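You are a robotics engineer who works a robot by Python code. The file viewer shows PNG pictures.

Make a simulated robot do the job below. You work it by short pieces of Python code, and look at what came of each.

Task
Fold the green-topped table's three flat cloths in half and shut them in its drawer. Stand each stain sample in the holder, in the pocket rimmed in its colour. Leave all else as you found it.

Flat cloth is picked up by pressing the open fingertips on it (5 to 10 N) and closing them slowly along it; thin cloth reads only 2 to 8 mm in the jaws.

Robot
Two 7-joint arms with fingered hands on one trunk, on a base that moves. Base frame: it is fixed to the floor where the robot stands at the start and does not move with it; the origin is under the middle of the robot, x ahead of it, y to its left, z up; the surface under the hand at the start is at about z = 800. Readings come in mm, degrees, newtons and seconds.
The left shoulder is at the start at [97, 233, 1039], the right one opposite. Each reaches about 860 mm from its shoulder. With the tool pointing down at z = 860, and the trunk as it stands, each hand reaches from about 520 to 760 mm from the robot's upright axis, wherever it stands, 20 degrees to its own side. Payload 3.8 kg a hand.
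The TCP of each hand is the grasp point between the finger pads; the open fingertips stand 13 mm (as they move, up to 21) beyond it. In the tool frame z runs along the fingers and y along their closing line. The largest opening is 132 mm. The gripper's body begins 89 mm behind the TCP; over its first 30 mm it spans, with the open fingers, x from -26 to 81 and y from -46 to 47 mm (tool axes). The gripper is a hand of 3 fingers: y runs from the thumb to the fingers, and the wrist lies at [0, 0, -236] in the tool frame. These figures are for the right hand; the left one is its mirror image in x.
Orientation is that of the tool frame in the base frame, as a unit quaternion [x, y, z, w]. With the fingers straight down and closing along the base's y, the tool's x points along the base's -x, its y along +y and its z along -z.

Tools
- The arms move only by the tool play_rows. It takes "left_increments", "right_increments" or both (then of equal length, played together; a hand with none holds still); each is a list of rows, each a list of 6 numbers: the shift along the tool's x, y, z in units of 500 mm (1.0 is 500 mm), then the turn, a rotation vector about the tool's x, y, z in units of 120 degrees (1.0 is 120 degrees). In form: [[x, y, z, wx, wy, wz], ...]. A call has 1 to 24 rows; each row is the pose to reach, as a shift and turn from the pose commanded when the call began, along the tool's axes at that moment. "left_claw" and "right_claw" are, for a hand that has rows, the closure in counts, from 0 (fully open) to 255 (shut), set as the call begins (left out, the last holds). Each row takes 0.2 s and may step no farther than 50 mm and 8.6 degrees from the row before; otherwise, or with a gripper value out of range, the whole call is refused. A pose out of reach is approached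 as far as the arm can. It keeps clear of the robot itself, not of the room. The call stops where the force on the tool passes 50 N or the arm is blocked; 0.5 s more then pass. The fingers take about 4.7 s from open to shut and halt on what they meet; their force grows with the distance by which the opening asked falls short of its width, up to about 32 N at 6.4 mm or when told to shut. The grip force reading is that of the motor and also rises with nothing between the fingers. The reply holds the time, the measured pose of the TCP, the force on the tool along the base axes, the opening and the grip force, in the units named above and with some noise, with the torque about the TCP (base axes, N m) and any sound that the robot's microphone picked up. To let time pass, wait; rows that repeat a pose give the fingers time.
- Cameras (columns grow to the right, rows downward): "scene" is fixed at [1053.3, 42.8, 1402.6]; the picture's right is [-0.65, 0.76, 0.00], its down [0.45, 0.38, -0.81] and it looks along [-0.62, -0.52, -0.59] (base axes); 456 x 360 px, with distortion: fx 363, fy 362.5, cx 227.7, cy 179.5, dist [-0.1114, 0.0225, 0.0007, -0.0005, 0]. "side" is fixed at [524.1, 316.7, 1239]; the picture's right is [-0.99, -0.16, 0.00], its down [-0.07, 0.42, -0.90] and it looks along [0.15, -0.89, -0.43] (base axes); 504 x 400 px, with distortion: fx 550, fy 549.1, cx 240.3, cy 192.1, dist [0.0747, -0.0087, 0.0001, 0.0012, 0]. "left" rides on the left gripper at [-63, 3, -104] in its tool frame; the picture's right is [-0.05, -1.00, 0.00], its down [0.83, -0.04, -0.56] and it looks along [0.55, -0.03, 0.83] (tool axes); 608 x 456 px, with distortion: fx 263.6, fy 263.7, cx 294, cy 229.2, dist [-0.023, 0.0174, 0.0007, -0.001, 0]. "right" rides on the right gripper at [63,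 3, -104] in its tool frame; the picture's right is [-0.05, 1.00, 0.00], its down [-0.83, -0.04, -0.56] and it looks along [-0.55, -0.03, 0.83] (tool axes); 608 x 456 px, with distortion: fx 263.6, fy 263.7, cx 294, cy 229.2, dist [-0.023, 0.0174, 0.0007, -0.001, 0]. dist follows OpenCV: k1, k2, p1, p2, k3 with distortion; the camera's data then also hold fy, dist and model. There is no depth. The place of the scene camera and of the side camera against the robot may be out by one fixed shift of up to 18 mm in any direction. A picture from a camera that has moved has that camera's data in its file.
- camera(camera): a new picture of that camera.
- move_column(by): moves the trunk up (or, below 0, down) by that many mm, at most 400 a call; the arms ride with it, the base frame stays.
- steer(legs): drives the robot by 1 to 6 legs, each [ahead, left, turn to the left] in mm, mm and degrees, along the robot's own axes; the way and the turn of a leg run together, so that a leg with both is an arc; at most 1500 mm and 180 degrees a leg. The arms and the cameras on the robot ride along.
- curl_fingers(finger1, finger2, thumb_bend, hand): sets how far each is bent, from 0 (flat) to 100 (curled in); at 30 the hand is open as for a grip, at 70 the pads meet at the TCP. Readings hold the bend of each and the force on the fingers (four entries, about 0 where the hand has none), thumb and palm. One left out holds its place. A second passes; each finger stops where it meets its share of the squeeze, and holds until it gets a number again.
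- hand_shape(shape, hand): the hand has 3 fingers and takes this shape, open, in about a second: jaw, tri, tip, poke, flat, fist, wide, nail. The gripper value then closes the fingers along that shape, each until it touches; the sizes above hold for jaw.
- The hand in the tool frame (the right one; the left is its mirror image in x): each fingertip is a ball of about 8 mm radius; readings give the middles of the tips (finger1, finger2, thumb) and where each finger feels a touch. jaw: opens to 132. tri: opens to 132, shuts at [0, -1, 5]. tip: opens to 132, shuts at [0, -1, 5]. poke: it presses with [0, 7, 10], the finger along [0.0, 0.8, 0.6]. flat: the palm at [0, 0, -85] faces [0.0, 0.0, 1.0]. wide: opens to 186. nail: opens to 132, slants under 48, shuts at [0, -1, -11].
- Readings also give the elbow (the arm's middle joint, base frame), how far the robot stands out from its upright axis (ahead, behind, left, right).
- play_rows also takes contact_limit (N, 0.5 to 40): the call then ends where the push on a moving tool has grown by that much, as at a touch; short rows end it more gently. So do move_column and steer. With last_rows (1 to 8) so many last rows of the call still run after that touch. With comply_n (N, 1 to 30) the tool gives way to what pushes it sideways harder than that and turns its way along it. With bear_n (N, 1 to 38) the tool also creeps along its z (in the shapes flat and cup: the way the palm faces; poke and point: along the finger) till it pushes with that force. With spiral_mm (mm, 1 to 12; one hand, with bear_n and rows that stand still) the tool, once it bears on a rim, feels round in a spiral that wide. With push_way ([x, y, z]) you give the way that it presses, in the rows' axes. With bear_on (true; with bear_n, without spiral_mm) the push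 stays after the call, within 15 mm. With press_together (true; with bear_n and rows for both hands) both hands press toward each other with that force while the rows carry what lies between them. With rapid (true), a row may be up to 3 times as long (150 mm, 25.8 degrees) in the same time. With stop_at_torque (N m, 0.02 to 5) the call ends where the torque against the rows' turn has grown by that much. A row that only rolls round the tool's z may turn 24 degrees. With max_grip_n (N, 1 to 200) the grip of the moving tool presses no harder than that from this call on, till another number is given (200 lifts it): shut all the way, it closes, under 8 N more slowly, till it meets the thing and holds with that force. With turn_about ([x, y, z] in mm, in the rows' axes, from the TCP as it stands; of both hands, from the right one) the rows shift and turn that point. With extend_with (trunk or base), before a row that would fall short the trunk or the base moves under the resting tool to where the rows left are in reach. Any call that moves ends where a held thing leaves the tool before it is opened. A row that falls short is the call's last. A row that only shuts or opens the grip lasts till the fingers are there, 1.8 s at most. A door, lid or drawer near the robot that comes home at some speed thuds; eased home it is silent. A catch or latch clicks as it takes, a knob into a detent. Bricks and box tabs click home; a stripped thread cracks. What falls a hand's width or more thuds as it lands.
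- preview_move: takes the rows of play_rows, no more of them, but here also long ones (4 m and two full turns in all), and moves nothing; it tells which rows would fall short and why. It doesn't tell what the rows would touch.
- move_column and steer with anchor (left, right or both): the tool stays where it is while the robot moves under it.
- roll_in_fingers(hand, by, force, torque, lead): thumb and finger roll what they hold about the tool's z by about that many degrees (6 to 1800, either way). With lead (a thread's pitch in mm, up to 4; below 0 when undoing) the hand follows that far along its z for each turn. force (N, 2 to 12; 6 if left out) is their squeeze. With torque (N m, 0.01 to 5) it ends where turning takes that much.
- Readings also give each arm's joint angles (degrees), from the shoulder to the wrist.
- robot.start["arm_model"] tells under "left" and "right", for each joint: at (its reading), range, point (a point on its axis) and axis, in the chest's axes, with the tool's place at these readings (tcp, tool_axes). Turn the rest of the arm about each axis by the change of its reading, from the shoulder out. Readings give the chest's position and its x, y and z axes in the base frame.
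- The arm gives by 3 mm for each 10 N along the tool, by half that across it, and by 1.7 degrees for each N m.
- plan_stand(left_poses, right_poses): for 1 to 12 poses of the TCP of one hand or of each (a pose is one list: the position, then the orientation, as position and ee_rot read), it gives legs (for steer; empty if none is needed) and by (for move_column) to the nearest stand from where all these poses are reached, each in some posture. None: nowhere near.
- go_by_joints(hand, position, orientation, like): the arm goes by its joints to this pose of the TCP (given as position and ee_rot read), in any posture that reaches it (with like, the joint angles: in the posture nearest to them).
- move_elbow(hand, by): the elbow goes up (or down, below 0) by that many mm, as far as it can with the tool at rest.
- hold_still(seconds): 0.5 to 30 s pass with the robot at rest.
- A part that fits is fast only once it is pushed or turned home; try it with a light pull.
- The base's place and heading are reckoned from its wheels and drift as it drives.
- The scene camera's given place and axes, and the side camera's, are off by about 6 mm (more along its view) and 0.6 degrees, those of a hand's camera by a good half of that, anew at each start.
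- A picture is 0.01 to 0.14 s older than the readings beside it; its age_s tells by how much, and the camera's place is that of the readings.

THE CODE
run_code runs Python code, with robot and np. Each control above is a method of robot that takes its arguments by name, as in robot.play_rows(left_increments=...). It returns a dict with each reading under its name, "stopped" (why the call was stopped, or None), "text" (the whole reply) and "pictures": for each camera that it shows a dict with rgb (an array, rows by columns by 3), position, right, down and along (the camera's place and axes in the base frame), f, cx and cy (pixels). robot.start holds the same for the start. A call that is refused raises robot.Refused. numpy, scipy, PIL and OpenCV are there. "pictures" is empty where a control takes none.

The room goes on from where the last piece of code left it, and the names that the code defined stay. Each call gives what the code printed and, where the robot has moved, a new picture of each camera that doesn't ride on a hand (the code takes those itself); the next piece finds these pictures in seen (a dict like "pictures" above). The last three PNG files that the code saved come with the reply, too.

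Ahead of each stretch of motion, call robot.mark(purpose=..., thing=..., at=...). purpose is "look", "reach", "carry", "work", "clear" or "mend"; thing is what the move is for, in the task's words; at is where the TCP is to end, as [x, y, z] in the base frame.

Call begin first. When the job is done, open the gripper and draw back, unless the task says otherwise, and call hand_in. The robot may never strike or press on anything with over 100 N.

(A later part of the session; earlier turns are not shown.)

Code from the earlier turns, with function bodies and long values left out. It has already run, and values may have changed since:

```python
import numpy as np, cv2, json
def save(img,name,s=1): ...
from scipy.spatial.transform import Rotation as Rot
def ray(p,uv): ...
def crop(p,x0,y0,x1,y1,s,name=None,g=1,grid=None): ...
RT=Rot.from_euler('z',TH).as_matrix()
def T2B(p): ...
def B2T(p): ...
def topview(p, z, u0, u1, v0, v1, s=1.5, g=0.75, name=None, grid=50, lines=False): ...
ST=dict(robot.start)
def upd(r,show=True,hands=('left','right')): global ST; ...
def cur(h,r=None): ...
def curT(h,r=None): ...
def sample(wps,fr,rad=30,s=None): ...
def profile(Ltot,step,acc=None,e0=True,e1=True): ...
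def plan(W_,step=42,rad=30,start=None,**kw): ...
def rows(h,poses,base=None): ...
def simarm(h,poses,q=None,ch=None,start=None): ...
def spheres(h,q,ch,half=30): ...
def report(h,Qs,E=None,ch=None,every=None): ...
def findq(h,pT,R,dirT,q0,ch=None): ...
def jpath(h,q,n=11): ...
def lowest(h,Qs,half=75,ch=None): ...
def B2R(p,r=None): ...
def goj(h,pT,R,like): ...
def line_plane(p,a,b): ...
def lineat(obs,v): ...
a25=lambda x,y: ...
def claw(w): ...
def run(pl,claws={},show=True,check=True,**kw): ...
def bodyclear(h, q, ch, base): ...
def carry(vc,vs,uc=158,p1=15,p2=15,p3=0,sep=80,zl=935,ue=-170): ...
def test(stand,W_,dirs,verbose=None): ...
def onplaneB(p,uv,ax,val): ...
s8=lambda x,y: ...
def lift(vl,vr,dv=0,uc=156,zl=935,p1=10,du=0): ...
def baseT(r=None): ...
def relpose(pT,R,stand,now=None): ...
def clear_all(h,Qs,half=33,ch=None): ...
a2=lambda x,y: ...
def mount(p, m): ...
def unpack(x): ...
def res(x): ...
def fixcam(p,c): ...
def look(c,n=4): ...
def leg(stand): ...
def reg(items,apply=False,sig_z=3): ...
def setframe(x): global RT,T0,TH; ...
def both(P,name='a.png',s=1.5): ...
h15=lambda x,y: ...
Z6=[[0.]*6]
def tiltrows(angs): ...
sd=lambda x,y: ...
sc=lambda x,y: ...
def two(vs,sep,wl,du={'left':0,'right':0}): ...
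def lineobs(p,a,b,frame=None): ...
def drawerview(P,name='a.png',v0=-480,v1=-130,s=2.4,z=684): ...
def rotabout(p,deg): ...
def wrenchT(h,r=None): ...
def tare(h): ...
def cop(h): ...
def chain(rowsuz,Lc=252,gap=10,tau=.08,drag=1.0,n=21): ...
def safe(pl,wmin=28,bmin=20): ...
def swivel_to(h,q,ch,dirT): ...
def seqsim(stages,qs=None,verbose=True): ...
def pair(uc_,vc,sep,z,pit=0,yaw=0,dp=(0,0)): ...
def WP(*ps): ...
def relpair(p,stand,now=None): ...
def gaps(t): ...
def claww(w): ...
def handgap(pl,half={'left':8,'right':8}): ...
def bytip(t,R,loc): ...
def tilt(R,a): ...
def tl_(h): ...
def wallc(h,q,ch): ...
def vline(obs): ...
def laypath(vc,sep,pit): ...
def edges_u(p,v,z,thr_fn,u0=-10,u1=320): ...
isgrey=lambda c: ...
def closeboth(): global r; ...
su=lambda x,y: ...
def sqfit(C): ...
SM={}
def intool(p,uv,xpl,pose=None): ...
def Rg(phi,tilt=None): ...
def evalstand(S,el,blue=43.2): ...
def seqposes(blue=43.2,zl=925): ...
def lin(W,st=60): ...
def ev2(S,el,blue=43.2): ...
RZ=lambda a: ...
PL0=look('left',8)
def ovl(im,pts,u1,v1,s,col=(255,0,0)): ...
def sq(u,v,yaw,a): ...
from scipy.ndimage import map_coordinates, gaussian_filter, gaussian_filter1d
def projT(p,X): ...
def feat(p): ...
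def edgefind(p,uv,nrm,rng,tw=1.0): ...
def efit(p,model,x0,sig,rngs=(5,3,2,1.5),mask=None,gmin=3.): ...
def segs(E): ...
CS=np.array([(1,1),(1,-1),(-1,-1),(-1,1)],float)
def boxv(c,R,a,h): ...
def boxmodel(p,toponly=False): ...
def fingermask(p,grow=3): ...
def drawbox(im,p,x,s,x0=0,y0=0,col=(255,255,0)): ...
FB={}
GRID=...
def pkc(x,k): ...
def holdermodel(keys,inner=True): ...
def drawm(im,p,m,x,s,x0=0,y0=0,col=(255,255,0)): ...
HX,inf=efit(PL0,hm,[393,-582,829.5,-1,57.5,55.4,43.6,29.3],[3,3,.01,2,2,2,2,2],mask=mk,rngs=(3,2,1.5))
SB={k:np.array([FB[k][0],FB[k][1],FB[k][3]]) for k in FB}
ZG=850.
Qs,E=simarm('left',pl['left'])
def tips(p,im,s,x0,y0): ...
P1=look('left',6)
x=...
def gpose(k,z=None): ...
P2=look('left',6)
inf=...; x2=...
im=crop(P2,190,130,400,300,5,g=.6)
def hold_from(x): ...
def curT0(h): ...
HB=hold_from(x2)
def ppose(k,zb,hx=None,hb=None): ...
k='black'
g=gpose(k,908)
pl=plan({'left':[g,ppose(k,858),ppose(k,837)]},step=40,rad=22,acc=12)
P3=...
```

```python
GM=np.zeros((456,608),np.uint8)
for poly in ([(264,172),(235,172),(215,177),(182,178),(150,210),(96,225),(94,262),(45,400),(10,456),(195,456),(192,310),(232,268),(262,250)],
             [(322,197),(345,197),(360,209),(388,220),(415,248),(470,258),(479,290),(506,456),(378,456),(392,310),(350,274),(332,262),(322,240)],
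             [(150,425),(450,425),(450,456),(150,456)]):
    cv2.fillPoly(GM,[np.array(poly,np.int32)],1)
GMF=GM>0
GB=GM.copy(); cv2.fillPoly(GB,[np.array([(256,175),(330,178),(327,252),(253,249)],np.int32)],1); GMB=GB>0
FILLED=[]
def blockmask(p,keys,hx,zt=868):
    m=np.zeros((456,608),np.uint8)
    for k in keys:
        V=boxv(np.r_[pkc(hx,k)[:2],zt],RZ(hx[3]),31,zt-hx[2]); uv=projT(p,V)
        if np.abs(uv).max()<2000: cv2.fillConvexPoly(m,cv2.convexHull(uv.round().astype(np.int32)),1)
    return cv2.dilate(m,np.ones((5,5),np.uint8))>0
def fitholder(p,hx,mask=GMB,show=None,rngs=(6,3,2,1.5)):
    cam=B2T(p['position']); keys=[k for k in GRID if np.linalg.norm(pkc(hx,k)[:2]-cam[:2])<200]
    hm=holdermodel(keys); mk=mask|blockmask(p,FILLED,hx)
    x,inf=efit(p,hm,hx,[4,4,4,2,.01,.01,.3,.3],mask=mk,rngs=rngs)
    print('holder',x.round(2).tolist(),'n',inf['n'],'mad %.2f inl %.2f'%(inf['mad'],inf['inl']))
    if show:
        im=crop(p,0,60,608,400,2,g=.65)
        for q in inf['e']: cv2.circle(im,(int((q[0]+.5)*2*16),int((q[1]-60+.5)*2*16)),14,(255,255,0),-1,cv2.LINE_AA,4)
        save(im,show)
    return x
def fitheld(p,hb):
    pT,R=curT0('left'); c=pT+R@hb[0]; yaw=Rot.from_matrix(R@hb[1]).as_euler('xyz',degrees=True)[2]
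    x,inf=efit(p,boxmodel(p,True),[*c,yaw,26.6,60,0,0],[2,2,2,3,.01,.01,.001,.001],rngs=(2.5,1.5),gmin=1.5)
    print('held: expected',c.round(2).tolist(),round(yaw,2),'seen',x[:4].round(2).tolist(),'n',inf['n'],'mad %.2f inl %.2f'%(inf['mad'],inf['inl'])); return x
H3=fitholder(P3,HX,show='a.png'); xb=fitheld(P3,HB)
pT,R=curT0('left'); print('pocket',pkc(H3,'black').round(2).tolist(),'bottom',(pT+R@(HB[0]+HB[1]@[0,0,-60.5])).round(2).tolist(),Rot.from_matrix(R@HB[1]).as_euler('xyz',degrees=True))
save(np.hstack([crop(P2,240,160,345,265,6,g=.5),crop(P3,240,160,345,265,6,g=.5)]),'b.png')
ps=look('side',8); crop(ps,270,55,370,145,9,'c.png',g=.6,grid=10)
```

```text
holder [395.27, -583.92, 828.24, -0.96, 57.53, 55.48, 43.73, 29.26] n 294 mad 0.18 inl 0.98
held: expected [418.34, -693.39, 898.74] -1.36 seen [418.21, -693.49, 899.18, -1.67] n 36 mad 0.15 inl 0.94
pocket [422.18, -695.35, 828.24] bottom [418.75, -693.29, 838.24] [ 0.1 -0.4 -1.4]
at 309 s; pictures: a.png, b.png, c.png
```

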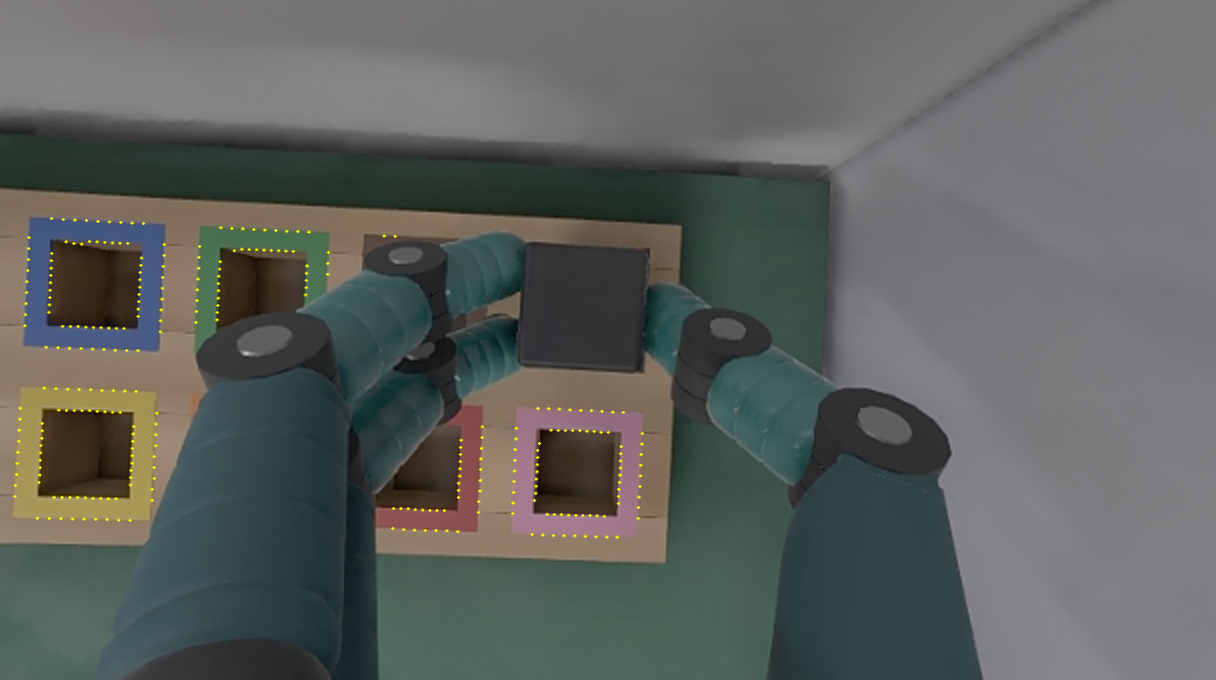

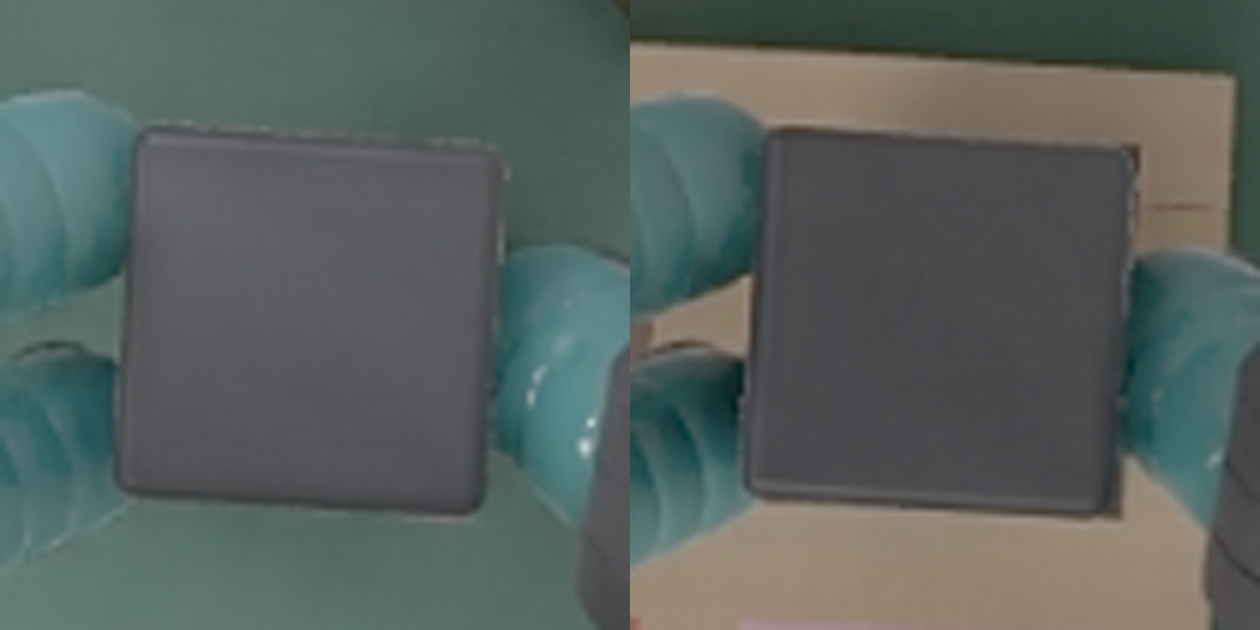

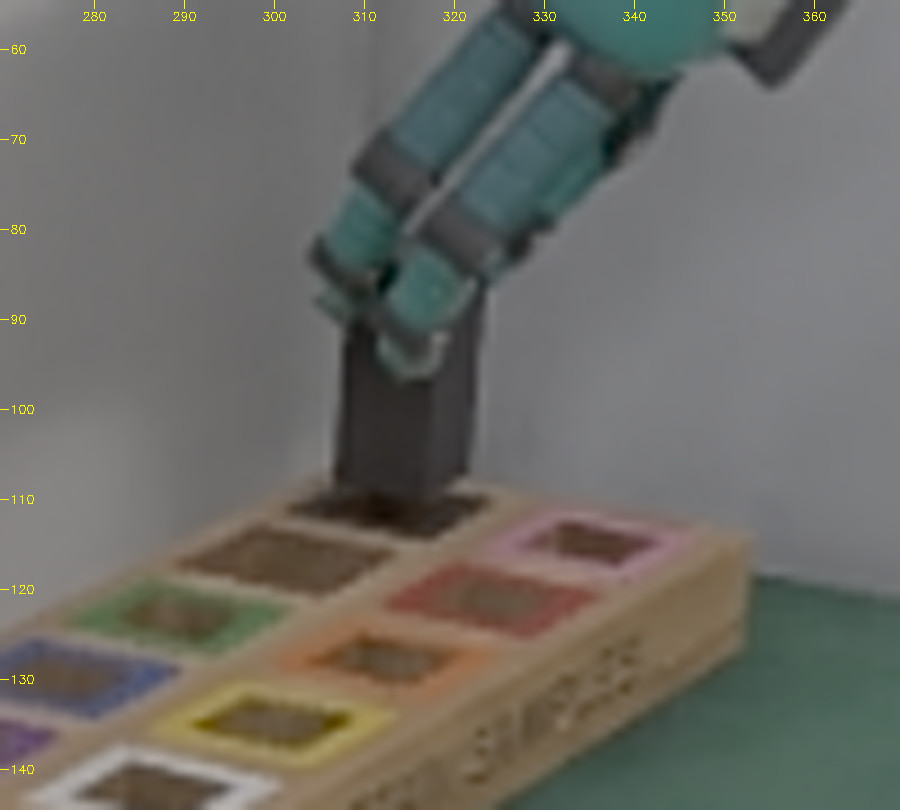

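```python
def insert(k,hx,zend=801,lim=5):
    zt=hx[2]
    poses=[ppose(k,zt+5,hx),ppose(k,zt+2,hx)]+[ppose(k,z,hx) for z in np.linspace(zt-3,zend,6)]
    robot.mark(purpose='carry',thing=k+' stain sample',at=list(map(float,T2B(ppose(k,807,hx)[0]))))
    r=run({'left':poses},check=False,contact_limit=lim)
    pT,R=curT0('left'); b=pT+R@(HB[0]+HB[1]@[0,0,-60.5]); print('bottom',b.round(1),'depth %.1f'%(zt-b[2]),'pocket',pkc(hx,k).round(1))
    return zt-b[2]
d=insert('black',H3)
P4=look('left',4); H4=fitholder(P4,H3,show='a.png'); fitheld(P4,HB)
ps=look('side',6); crop(ps,270,55,370,145,8,'c.png',g=.6,grid=10)
```

```text
t 311.3 stopped: stopped in row 8 (left hand): the force on the tool changed by as much as was asked; the commanded pose now lies on the row's line, as far along as the tool got | base [63.4, -509.5, -51.5] chest [56.3, -495.7, 1179.9] pitch 8.3 out [720.0, 280.0, 310.0, 360.0] trunk [-477.0, 4.0]
  left T [ 420.4 -695.9  858.9] F [ 0.3 -0.3  1.7] w 24.6 g 12.0 elb [ 162.6 -438.6 1143. ] q [91.5, 15.8, -91.7, 40.9, -114.6, 63.3, -8.4]
   left_touch [[-11.3, 14.1, 4.8], [11.0, 14.3, 5.0], [0.5, -13.5, 4.2]]
bottom [ 421.2 -696.   807.9] depth 20.3 pocket [ 422.2 -695.3  828.2]
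holder [395.07, -583.82, 827.9, -0.95, 57.52, 55.48, 43.75, 29.36] n 256 mad 0.17 inl 0.97
held: expected [421.49, -695.91, 868.43] -0.76 seen [421.55, -695.94, 871.4, -1.75] n 36 mad 0.24 inl 0.92
at 311 s; pictures: scene, side, a.png, c.png
```

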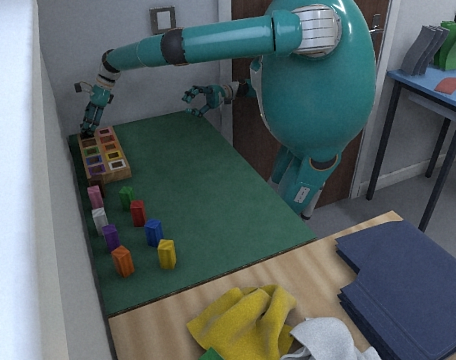

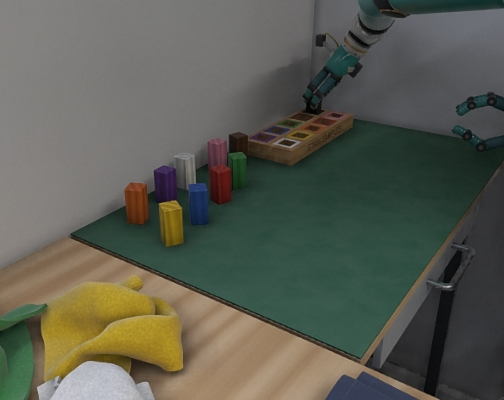

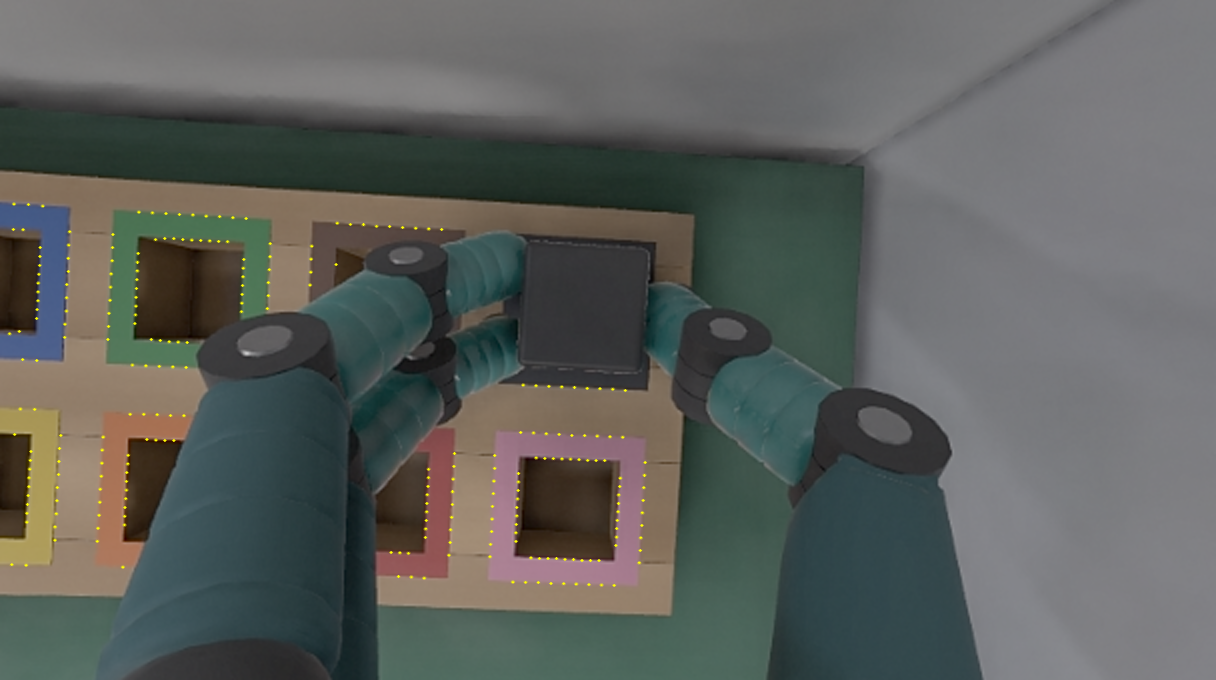

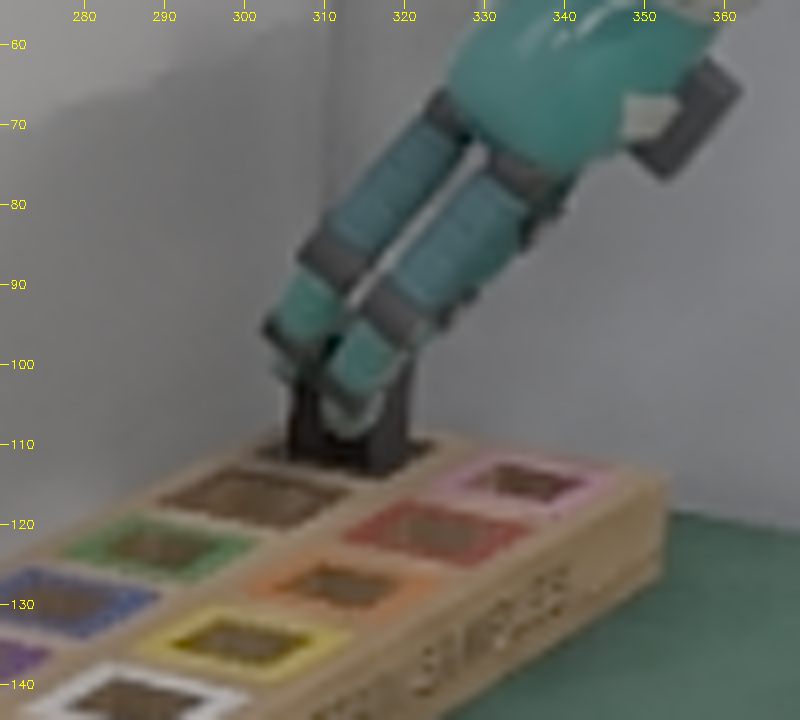

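```python
for p,nm in((P3,'P3'),(P4,'P4'),(P1,'P1'),(PL0,'PL0')): print(nm,B2T(p['position']).round(1))
a=topview(P3,798,440,520,-800,-600,s=5,g=.55,grid=10); b=topview(P1,798,440,520,-500,-300,s=5,g=.55,grid=10)
save(np.vstack([a,b]),'a.png')
pr=look('right',6); crop(pr,380,190,608,260,5,'b.png',g=.7,grid=20)
crop(P3,400,10,608,170,5,'c.png',g=.7,grid=20)
```

```text
P3 [ 412.1 -691.6 1011.3]
P4 [ 416.7 -693.6  981. ]
P1 [ 361.4 -382.4  972.1]
PL0 [ 332.4 -394.5 1073.3]
at 311 s; pictures: a.png, b.png, c.png
```

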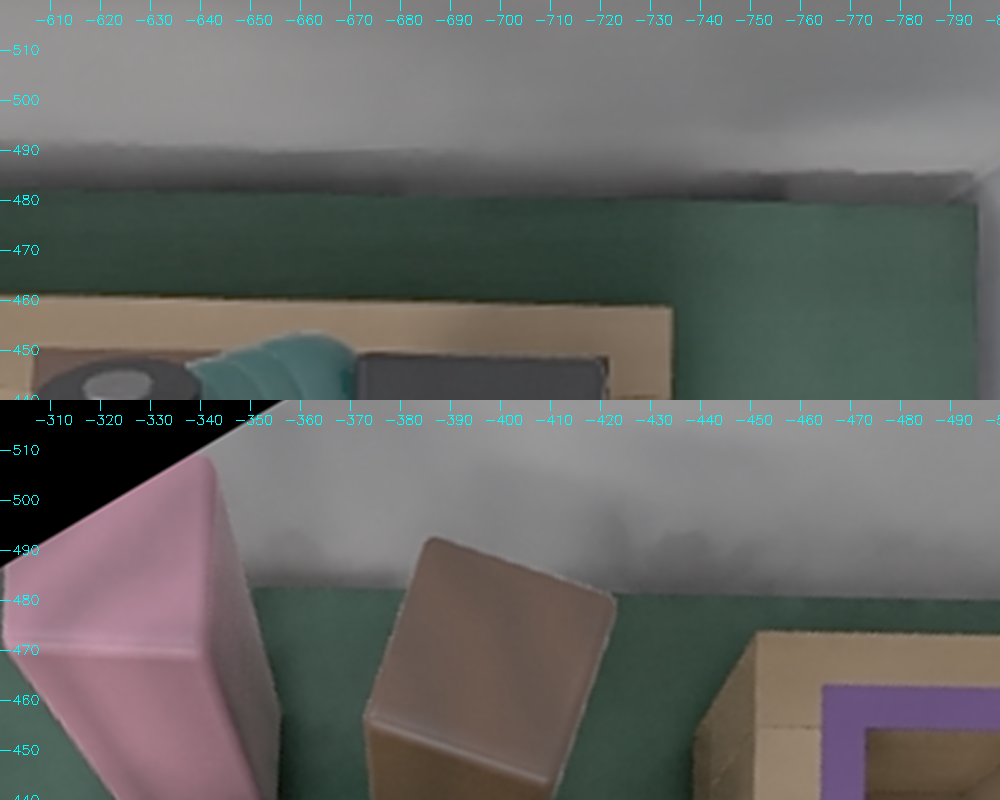

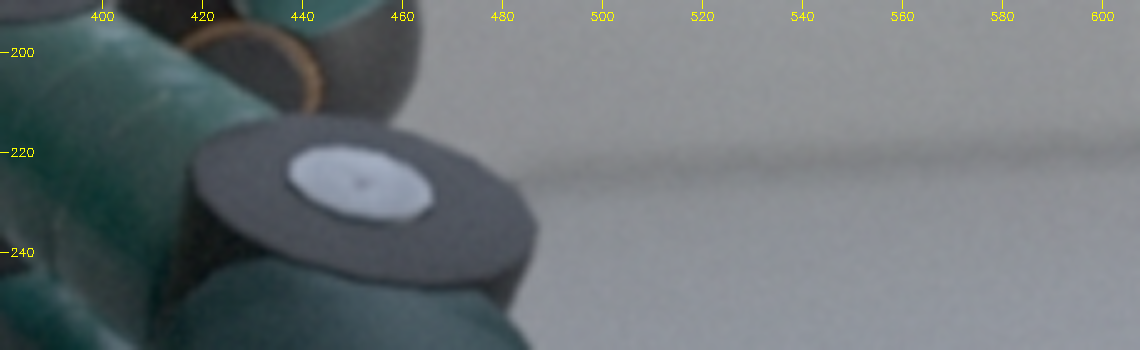

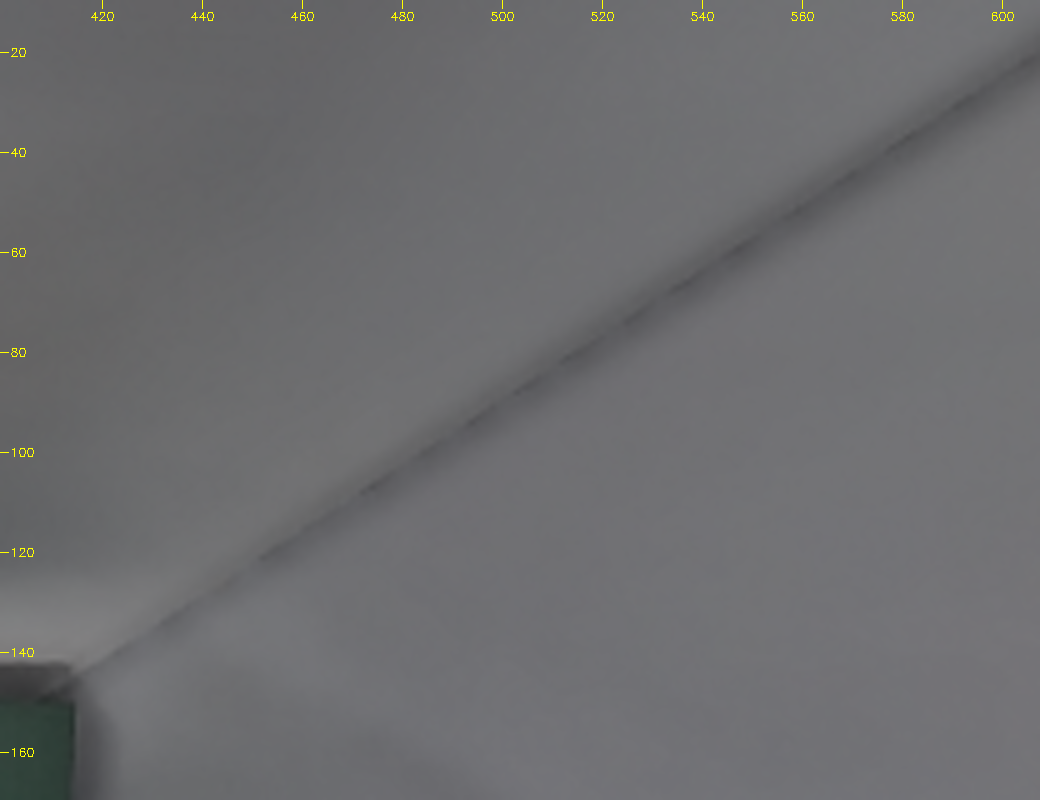

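```python
def hdir(p,uv):
    d=RT.T@np.array(ray(p,uv)); return B2T(p['position'])[:2],d[:2]/np.linalg.norm(d[:2])
for uvl in((473,108),(520,77),(580,38)):
  for uvr in((500,225.3),(590,220.5)):
    a,da=hdir(P3,uvl); b,db=hdir(pr,uvr); t=np.linalg.solve(np.c_[da,-db],b-a); print((a+da*t[0]).round(1),end=' ')
  a,da=hdir(P3,uvl); b,db=hdir(ps,(310.6,60)); t=np.linalg.solve(np.c_[da,-db],b-a); print('side',(a+da*t[0]).round(1))
# knuckle geometry from the picture P1 (opening 40) and P2 (25): centre of the near end discs
for p,nm,pts in((P1,'40',{'th dist':(381.5,226),'th kn':(458.5,277.5),'th kn outer':(493,290),'f dist':(185,187.5),'f kn':(115,233)}),(P2,'25',{'th dist':(364,224.4),'th dist outer':(385.5,229),'f dist':(202.6,187.5)})):
    pass
for nm,uv,xp in(('th dist',(364,224.4),-10),('th dist outer',(385.5,229),-10),('th kn',(442,272.5),-12),('th kn outer',(474.5,285),-12),('f dist',(202.6,187.5),-21.5),('f kn',(133,230),-23),('f kn outer',(100,240),-23)):
    print(nm,intool(P4,uv,xp,pose=cur('left')) if False else None,end=' ')
    pB,RB=cur('left'); o=RB.T@(P4['position']-pB); d=RB.T@np.array(ray(P4,uv)); print((o+d*(xp-o[0])/d[0]).round(1))
```

```text
[ 501.5 -822.2] [ 502.5 -823.7] side [ 503.2 -824.7]
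[ 502.2 -822.5] [ 503.2 -824. ] side [ 501.7 -821.9]
[ 502.3 -822.5] [ 503.3 -824. ] side [ 501.4 -821.3]
th dist None [-10.  -27.9 -19.7]
th dist outer None [-10.  -35.6 -22.2]
th kn None [-12.  -44.6 -47.7]
th kn outer None [-12.  -51.7 -52.3]
f dist None [-21.5  32.4 -18.2]
f kn None [-23.   41.3 -48.5]
f kn outer None [-23.   46.8 -53.3]
at 311 s; pictures: none, as the robot has not moved
```

```python
WALLU=501; WALLV=-808
def fitblk(p,k,ph=None,zs=.01,rngs=(4,3,2,1.5),mask=None,top=False):
    x,inf=efit(p,boxmodel(p,top),[*SB[k][:2],858.7,SB[k][2],26.6,60,0,0],[3,3,zs,5,.01,.01,.001,.001],mask=fingermask(p,2) if mask is None else mask,rngs=rngs)
    print(k,x[:4].round(2).tolist(),'d',(x[[0,1,3]]-SB[k]).round(1).tolist(),'n',inf['n'],'mad %.2f inl %.2f'%(inf['mad'],inf['inl'])); return x,inf
im=crop(P1,0,0,460,200,2.8,g=.65)
for k in('brown','pink','green','red'):
    x,inf=fitblk(P1,k); drawbox(im,P1,x,2.8)
save(im,'a.png')
SB['brown'][2]=71.5
def goto_plan(k,zup=900):
    p0,R0=curT('left'); up=p0.copy(); up[2]=zup
    pl=plan({'left':[(up,R0),gpose(k,zup),gpose(k)]},step=40,rad=18,acc=11)
    pl['left']=[(p0,R0)]+pl['left']; return pl
pl=goto_plan('brown',905); safe(pl,wmin=20)
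Qs,E=simarm('left',pl['left']); report('left',Qs,E,every=2)
```

```text
brown [430.91, -392.84, 858.7, -19.13] d [-1.0, 0.2, 0.2] n 63 mad 0.48 inl 0.71
pink [445.53, -342.34, 858.7, -2.12] d [-0.8, -0.3, 1.3] n 56 mad 0.14 inl 0.79
green [373.71, -303.47, 858.7, -37.03] d [0.1, 0.1, -1.9] n 72 mad 0.31 inl 0.81
red [364.18, -237.49, 858.7, -19.86] d [0.7, 0.0, -0.8] n 38 mad 0.19 inl 0.82
left n 17 walls {'right': (50, 'fing', 0), 'back': (18, 'fing', 16)} min joint margin [ 75.  39.  55.  39.  49.  20. 129.] err 0.0 max dq 7 end q [  85.   42.  -92.   56. -106.   90.   43.] elbow [ 214. -299. 1153.]
   body 208
safe
left n 17 walls {'right': (50, 'fing', 0), 'back': (18, 'fing', 16)} min joint margin [ 75.  39.  55.  39.  49.  20. 129.] err 0.0 max dq 7 end q [  85.   42.  -92.   56. -106.   90.   43.] elbow [ 214. -299. 1153.]
     0 [ 420. -696.  859.] [  92.   16.  -92.   41. -115.   63.   -9.] elb [ 162. -439. 1143.]
     2 [ 420. -696.  887.] [  94.   18.  -91.   44. -114.   66.   -8.] elb [ 169. -433. 1161.]
     4 [ 422. -657.  905.] [  95.   24.  -91.   52. -114.   72.    2.] elb [ 183. -409. 1178.]
     6 [ 424. -598.  905.] [  95.   29.  -92.   59. -113.   79.   14.] elb [ 196. -381. 1183.]
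     8 [ 426. -539.  905.] [  94.   34.  -92.   62. -111.   85.   24.] elb [ 205. -354. 1186.]
     10 [ 428. -480.  905.] [  92.   39.  -91.   63. -109.   90.   33.] elb [ 212. -326. 1186.]
     12 [ 431. -420.  905.] [  90.   44.  -91.   62. -106.   94.   40.] elb [ 216. -299. 1186.]
     14 [ 432. -394.  873.] [  87.   43.  -91.   59. -106.   92.   43.] elb [ 216. -293. 1167.]
     16 [ 432. -394.  850.] [  85.   42.  -92.   56. -106.   90.   43.] elb [ 214. -299. 1153.]
at 311 s; pictures: scene, side, a.png
```

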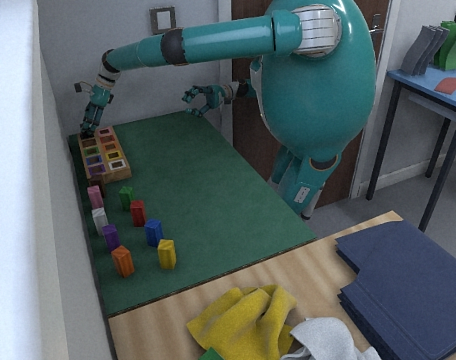

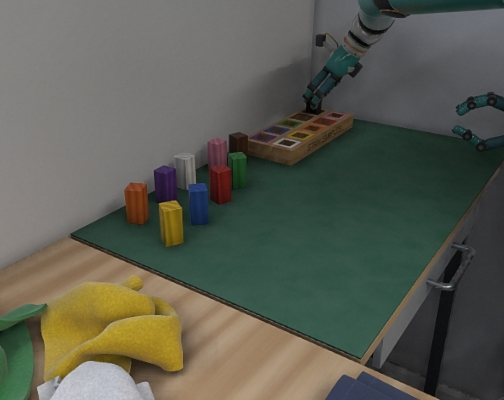

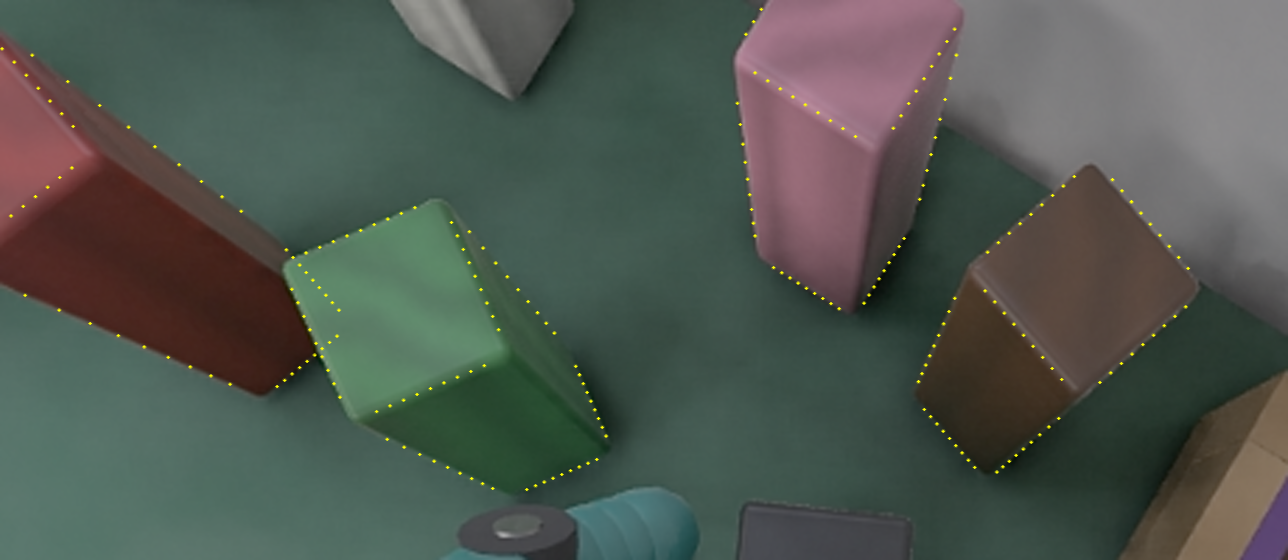

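```python
def release(k,w=37):
    p0,R0=curT('left'); robot.mark(purpose='clear',thing=k+' stain sample',at=list(map(float,T2B(p0+[0,0,40]))))
    r=upd(robot.play_rows(left_increments=Z6,left_claw=claw(w)),False); print('released',r['left_width'],r['left_touch'] if 'left_touch' in r else None)
    if k not in FILLED: FILLED.append(k)
def goto_plan(k,zup=903):
    p0,R0=curT('left'); up=p0.copy(); up[2]=zup
    return plan({'left':[(up,R0),gpose(k,zup),gpose(k)]},step=42,rad=18,acc=11)
def reach(k,zup=903,w=None):
    pl=goto_plan(k,zup); Qs,E=simarm('left',pl['left']); report('left',Qs,E)
    assert E.max()<1.5
    robot.mark(purpose='reach',thing=k+' stain sample',at=list(map(float,T2B(gpose(k)[0]))))
    r=run(pl,{} if w is None else {'left':w},check=False); assert not r['stopped']
def lookgrasp(k):
    global P1
    P1=look('left',5); x,inf=fitblk(P1,k,zs=5,rngs=(9,5,3,2,1.5),top=True)
    im=crop(P1,190,130,400,300,4,g=.6); drawbox(im,P1,x,4,190,130); save(np.hstack([im,crop(P1,0,0,608,456,680/456,g=.7)]),'a.png'); return x,inf
release('black',40)
SB['brown']=np.array([431.4,-393,71.3])
reach('brown',905)
xg,inf=lookgrasp('brown')
```

```text
released 39.4 None
left n 16 walls {'right': (51, 'fing', 1), 'back': (18, 'fing', 13)} min joint margin [ 75.  40.  55.  40.  50.  21. 129.] err 0.0 max dq 7 end q [  85.   42.  -92.   56. -106.   90.   43.] elbow [ 214. -298. 1154.]
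t 316.2 stopped: None | base [63.4, -509.5, -51.5] chest [56.4, -495.8, 1180.0] pitch 8.3 out [640.0, 280.0, 420.0, 360.0] trunk [-477.0, 4.0]
  left T [ 431.7 -393.   850.1] F [ 0.3 -0.2 -0.3] w 39.8 g 0.1 elb [ 213.6 -296.2 1153. ] q [84.9, 42.0, -91.3, 56.7, -106.8, 90.3, 43.2]
brown [433.71, -393.32, 859.78, 71.26] d [2.3, -0.3, -0.0] n 36 mad 0.19 inl 0.97
at 316 s; pictures: scene, side, a.png
```

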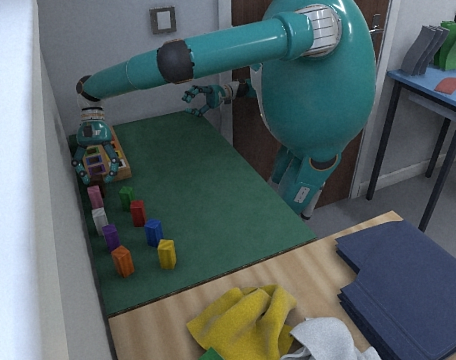

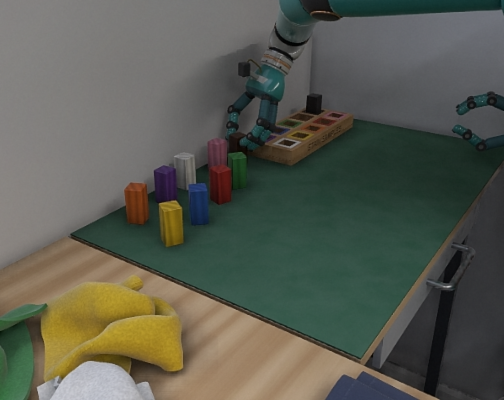

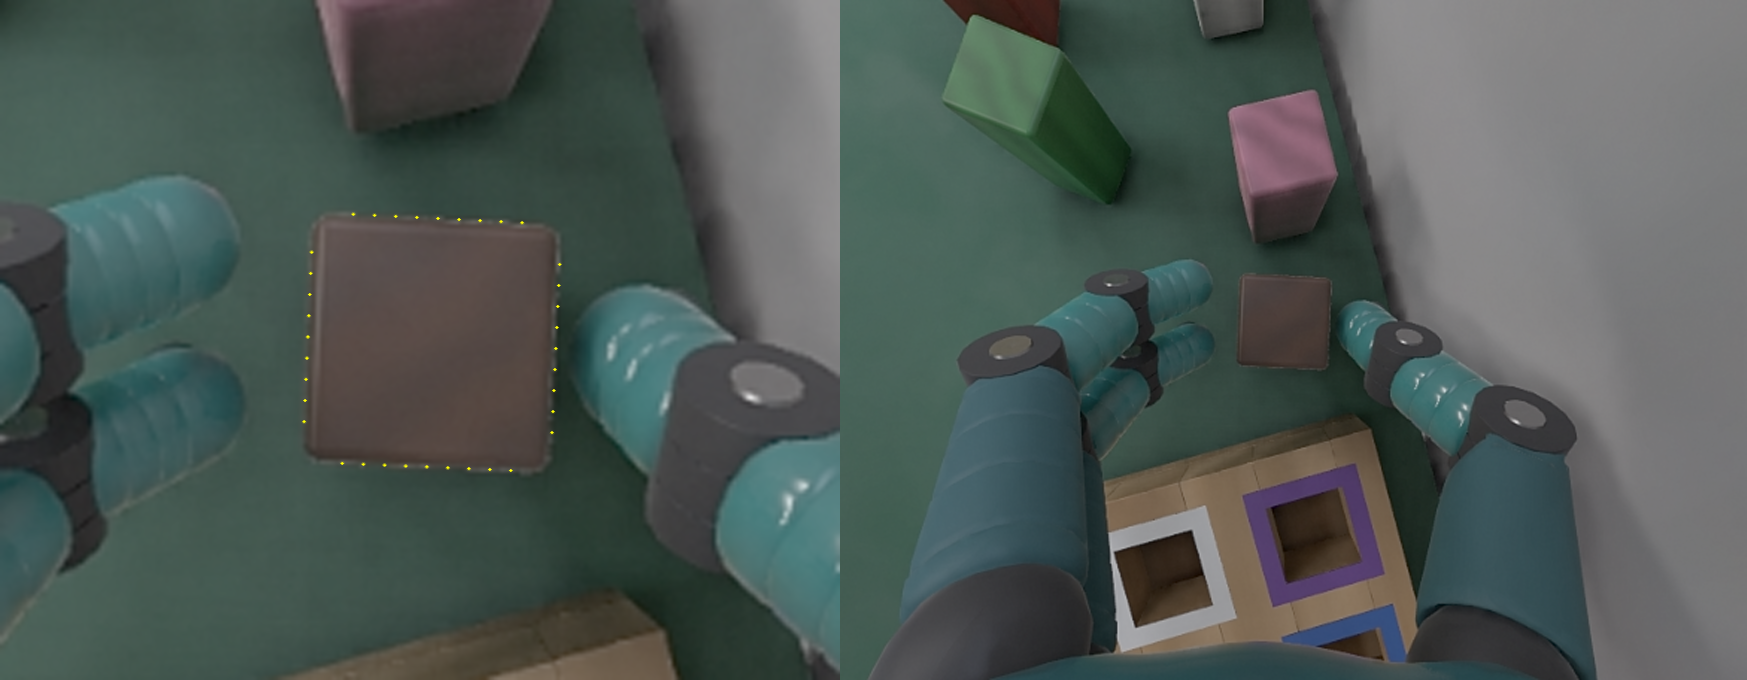

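```python
def grip(k,x):
    global HB,P2
    SB[k]=np.array([x[0],x[1],x[3]]); g=gpose(k,ZG+np.clip(x[2]-859.1,-2,2)*.6)
    robot.mark(purpose='reach',thing=k+' stain sample',at=list(map(float,T2B(g[0]))))
    r=run({'left':[g]*4},{'left':0},check=False,show=False,max_grip_n=12)
    print('grip w',r['left_width'],'f',r['left_finger forces'],'F',r['left_wrist_force'],r['stopped'])
    assert 22<r['left_width']<27.5 and min(np.array(r['left_finger forces'])[[0,1,4]])>2.5
    P2=look('left',5)
    x2,inf=efit(P2,boxmodel(P2,True),[*x[:4],26.6,60,0,0],[2,2,1,3,.01,.01,.001,.001],rngs=(3,2,1.5),gmin=2)
    print('in grip',x2[:4].round(2).tolist(),'moved',(x2[:4]-x[:4]).round(2).tolist(),inf['n'],'mad %.2f'%inf['mad'])
    HB=hold_from(x2); print('HB',HB[0].round(2).tolist())
def carry(k,hx,zc=858,via=[]):
    global P3
    p0,R0=curT('left'); up=p0.copy(); up[2]=zc+50
    pl=plan({'left':[(up,R0)]+via+[ppose(k,zc,hx),ppose(k,836.5,hx)]},step=42,rad=20,acc=11)
    Qs,E=simarm('left',pl['left']); report('left',Qs,E); assert E.max()<1.5
    robot.mark(purpose='carry',thing=k+' stain sample',at=list(map(float,T2B(ppose(k,807,hx)[0]))))
    r=run(pl,check=False); assert not r['stopped']
    P3=look('left',5); h=fitholder(P3,hx,show='a.png'); fitheld(P3,HB)
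    pT,R=curT0('left'); b=pT+R@(HB[0]+HB[1]@[0,0,-60.5]); print('pocket - foot',(pkc(h,k)-b).round(2).tolist(),'lean',Rot.from_matrix(R@HB[1]).as_euler('xyz',degrees=True).round(1))
    return h
grip('brown',xg)
HN=carry('brown',H3)
```

```text
grip w 24.6 f [5.0, 5.1, 0.0, 0.0, 10.3, 0.0] F [0.2, -0.8, -0.3] None
in grip [432.64, -393.18, 859.75, 70.72] moved [-1.06, 0.14, -0.03, -0.54] 36 mad 0.18
HB [-6.1, 0.9, -7.66]
left n 15 walls {'right': (106, 'fing', 14), 'back': (16, 'fing', 0)} min joint margin [ 75.  54.  55.  55.  47.  20. 129.] err 0.0 max dq 6 end q [  93.   31.  -92.   64. -117.   67.   -1.] elbow [ 200. -370. 1176.]
t 320.9 stopped: None | base [63.4, -509.5, -51.5] chest [56.4, -495.8, 1180.0] pitch 8.3 out [700.0, 280.0, 350.0, 360.0] trunk [-477.0, 4.0]
  left T [ 422.6 -641.   887.3] F [-0.1 -0.2 -0.6] w 24.6 g 12.5 elb [ 199.6 -370.8 1175.1] q [92.6, 30.5, -91.5, 62.9, -117.2, 67.4, -1.4]
   left_touch [[-12.0, 13.8, 5.1], [11.7, 14.1, 5.4], [-0.5, -13.9, 3.8]]
holder [394.8, -583.26, 828.45, -0.95, 57.53, 55.48, 43.66, 29.18] n 335 mad 0.16 inl 0.96
held: expected [423.59, -640.04, 897.04] -0.74 seen [423.26, -641.28, 896.67, -0.65] n 36 mad 0.21 inl 0.81
pocket - foot [-0.62, 0.79, -8.1] lean [ 0.   0.3 -0.7]
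at 321 s; pictures: scene, side, a.png
```

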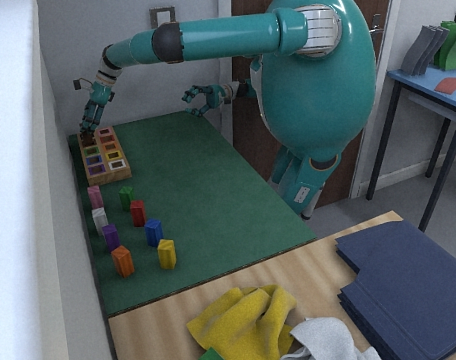

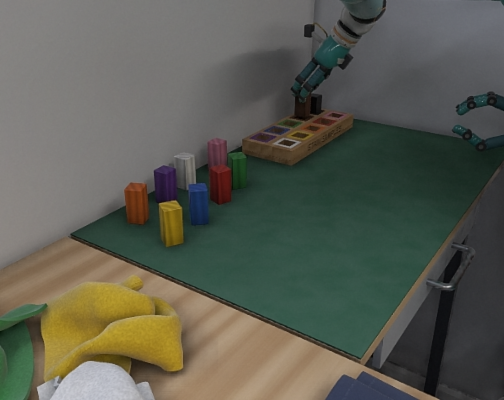

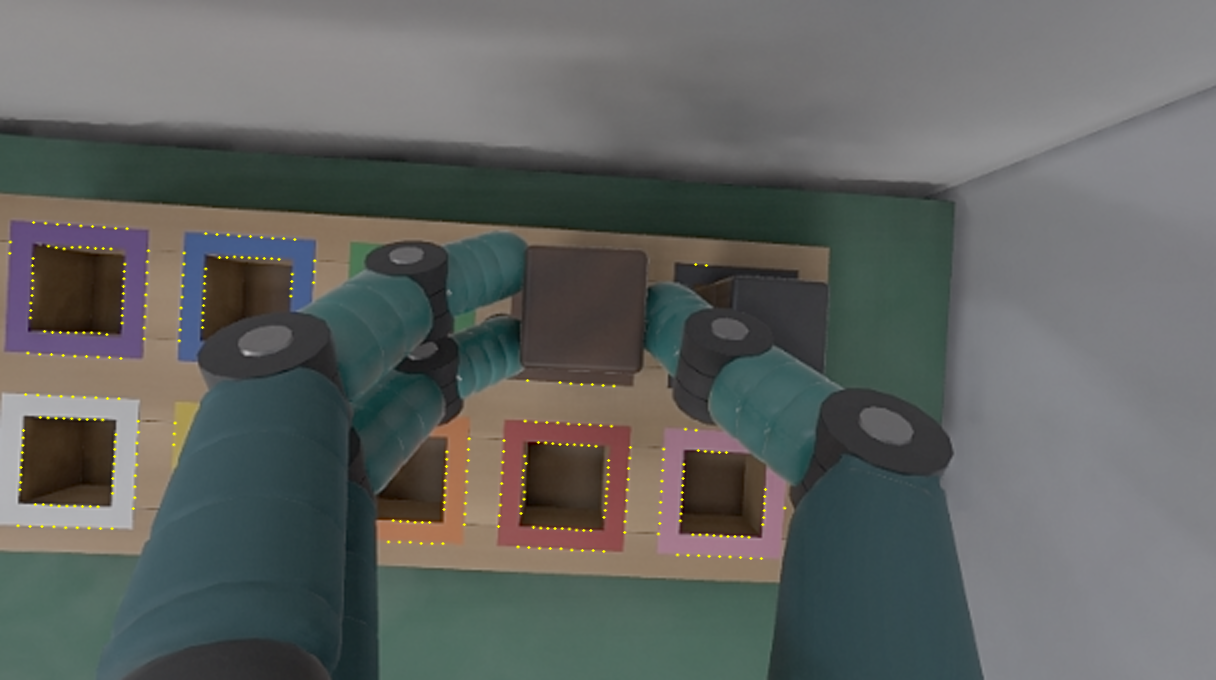

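```python
pr=look('right',10)
pT,R=curT0('left'); c=pT+R@HB[0]
V=boxv(c,R@HB[1],26.6,60.5); uv=projT(pr,V); print(uv.round(1))
im=crop(pr,240,140,330,225,10,g=.6,grid=10)
for i in(2,3):
    a,b=uv[i],uv[i+4]; cv2.line(im,tuple(((a-[240,140]+.5)*10).astype(int)),tuple(((b-[240,140]+.5)*10).astype(int)),(255,255,0),1)
save(im,'b.png')
```

```text
[[295.3 144. ]
 [296.2 159.9]
 [296.6 160.9]
 [295.7 144.1]
 [260.1 146.2]
 [261.6 162.1]
 [260.  163.2]
 [258.4 146.4]]
at 321 s; pictures: b.png
```

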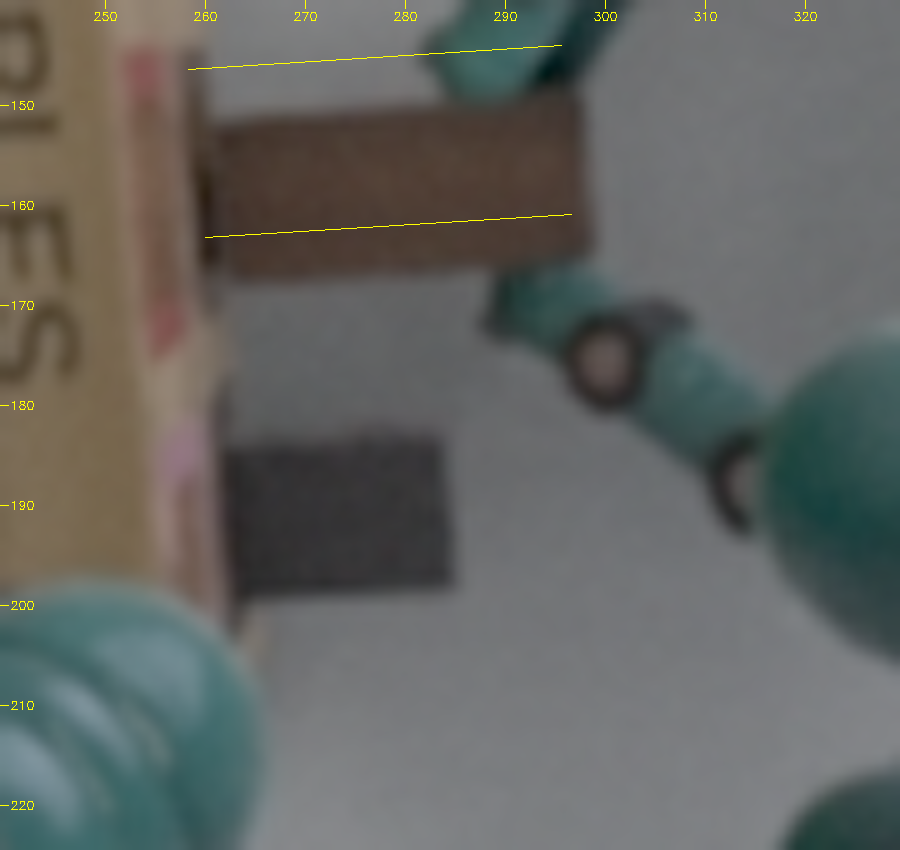

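```python
def leanfit(p,c,R,axis,z0=22,z1=57,name=None):
    """silhouette edges of a block (top centre c, rotation R); returns lean of top toward +axis in degrees"""
    cam=B2T(p['position']); d=np.r_[(c-cam)[:2],0]; d/=np.linalg.norm(d); side=np.array([-d[1],d[0],0])
    off=[R@np.r_[s*12.9,0] for s in CS]; i0=int(np.argmax([o@side for o in off])); i1=int(np.argmin([o@side for o in off]))
    zs=np.linspace(z0,z1,24)
    def m(x,mode):
        P=np.array([c+off[i]+sg*side*x[2]+R@[0,0,-z]+side*(x[0]-np.radians(x[1])*(z-40)) for i,sg in((i0,1),(i1,-1)) for z in zs]); 
        return (P,np.tile(R[:,2],(len(P),1))) if mode is None else np.ones(len(P),bool)
    best=None
    for s0 in np.arange(-16,16.1,1):
        P,Tn=m([s0,0,0],None); uv=projT(p,P); t=projT(p,P+Tn)-uv; t/=np.linalg.norm(t,axis=1,keepdims=True); n=np.c_[-t[:,1],t[:,0]]
        F=feat(p); sm=lambda Q:np.stack([map_coordinates(F[...,ch],[Q[:,1],Q[:,0]],order=1,mode='nearest') for ch in range(3)],-1)
        g=np.linalg.norm(sm(uv+n)-sm(uv-n),axis=1); sc=np.sqrt(np.median(g[:24])*np.median(g[24:]))
        if best is None or sc>best[0]: best=(sc,s0)
    x,inf=efit(p,m,[best[1],0,0],[3,4,1.5],rngs=(1.5,1,1),gmin=2)
    print('  lean toward',side[:2].round(2).tolist(),'%.2f deg'%x[1],'shift %.1f widen %.1f'%(x[0],x[2]),'n',inf['n'],'mad %.2f'%inf['mad'])
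    q=projT(p,m(x,None)[0]); cc=q.mean(0).astype(int); x0,y0=max(cc[0]-35,0),max(cc[1]-35,0)
    im=crop(p,x0,y0,x0+70,y0+70,7,g=.6)
    for a in q: cv2.circle(im,(int((a[0]-x0+.5)*7*16),int((a[1]-y0+.5)*7*16)),14,(255,255,0),-1,cv2.LINE_AA,4)
    return x,side,im
ps=look('side',12)
Rb=R@HB[1]
x1,s1,i1=leanfit(pr,c,Rb,1); x2_,s2,i2=leanfit(ps,c,Rb,0,28,56)
cb=np.r_[pkc(HN,'black')[:2],868.5]
x3,s3,i3=leanfit(pr,cb,RZ(-1),1,3,35); x4,s4,i4=leanfit(ps,cb,RZ(-1),0,5,33)
save(np.vstack([np.hstack([i1,i2]),np.hstack([i3,i4])]),'b.png')
```

```text
lean toward [0.05, 1.0] 0.07 deg shift -8.4 widen 0.0 n 48 mad 0.06
  lean toward [0.89, 0.46] 0.86 deg shift -0.3 widen 0.9 n 48 mad 0.03
  lean toward [0.16, 0.99] 0.62 deg shift -8.5 widen -1.4 n 48 mad 0.11
  lean toward [0.9, 0.44] -2.32 deg shift 2.1 widen 1.3 n 48 mad 0.10
at 321 s; pictures: b.png
```

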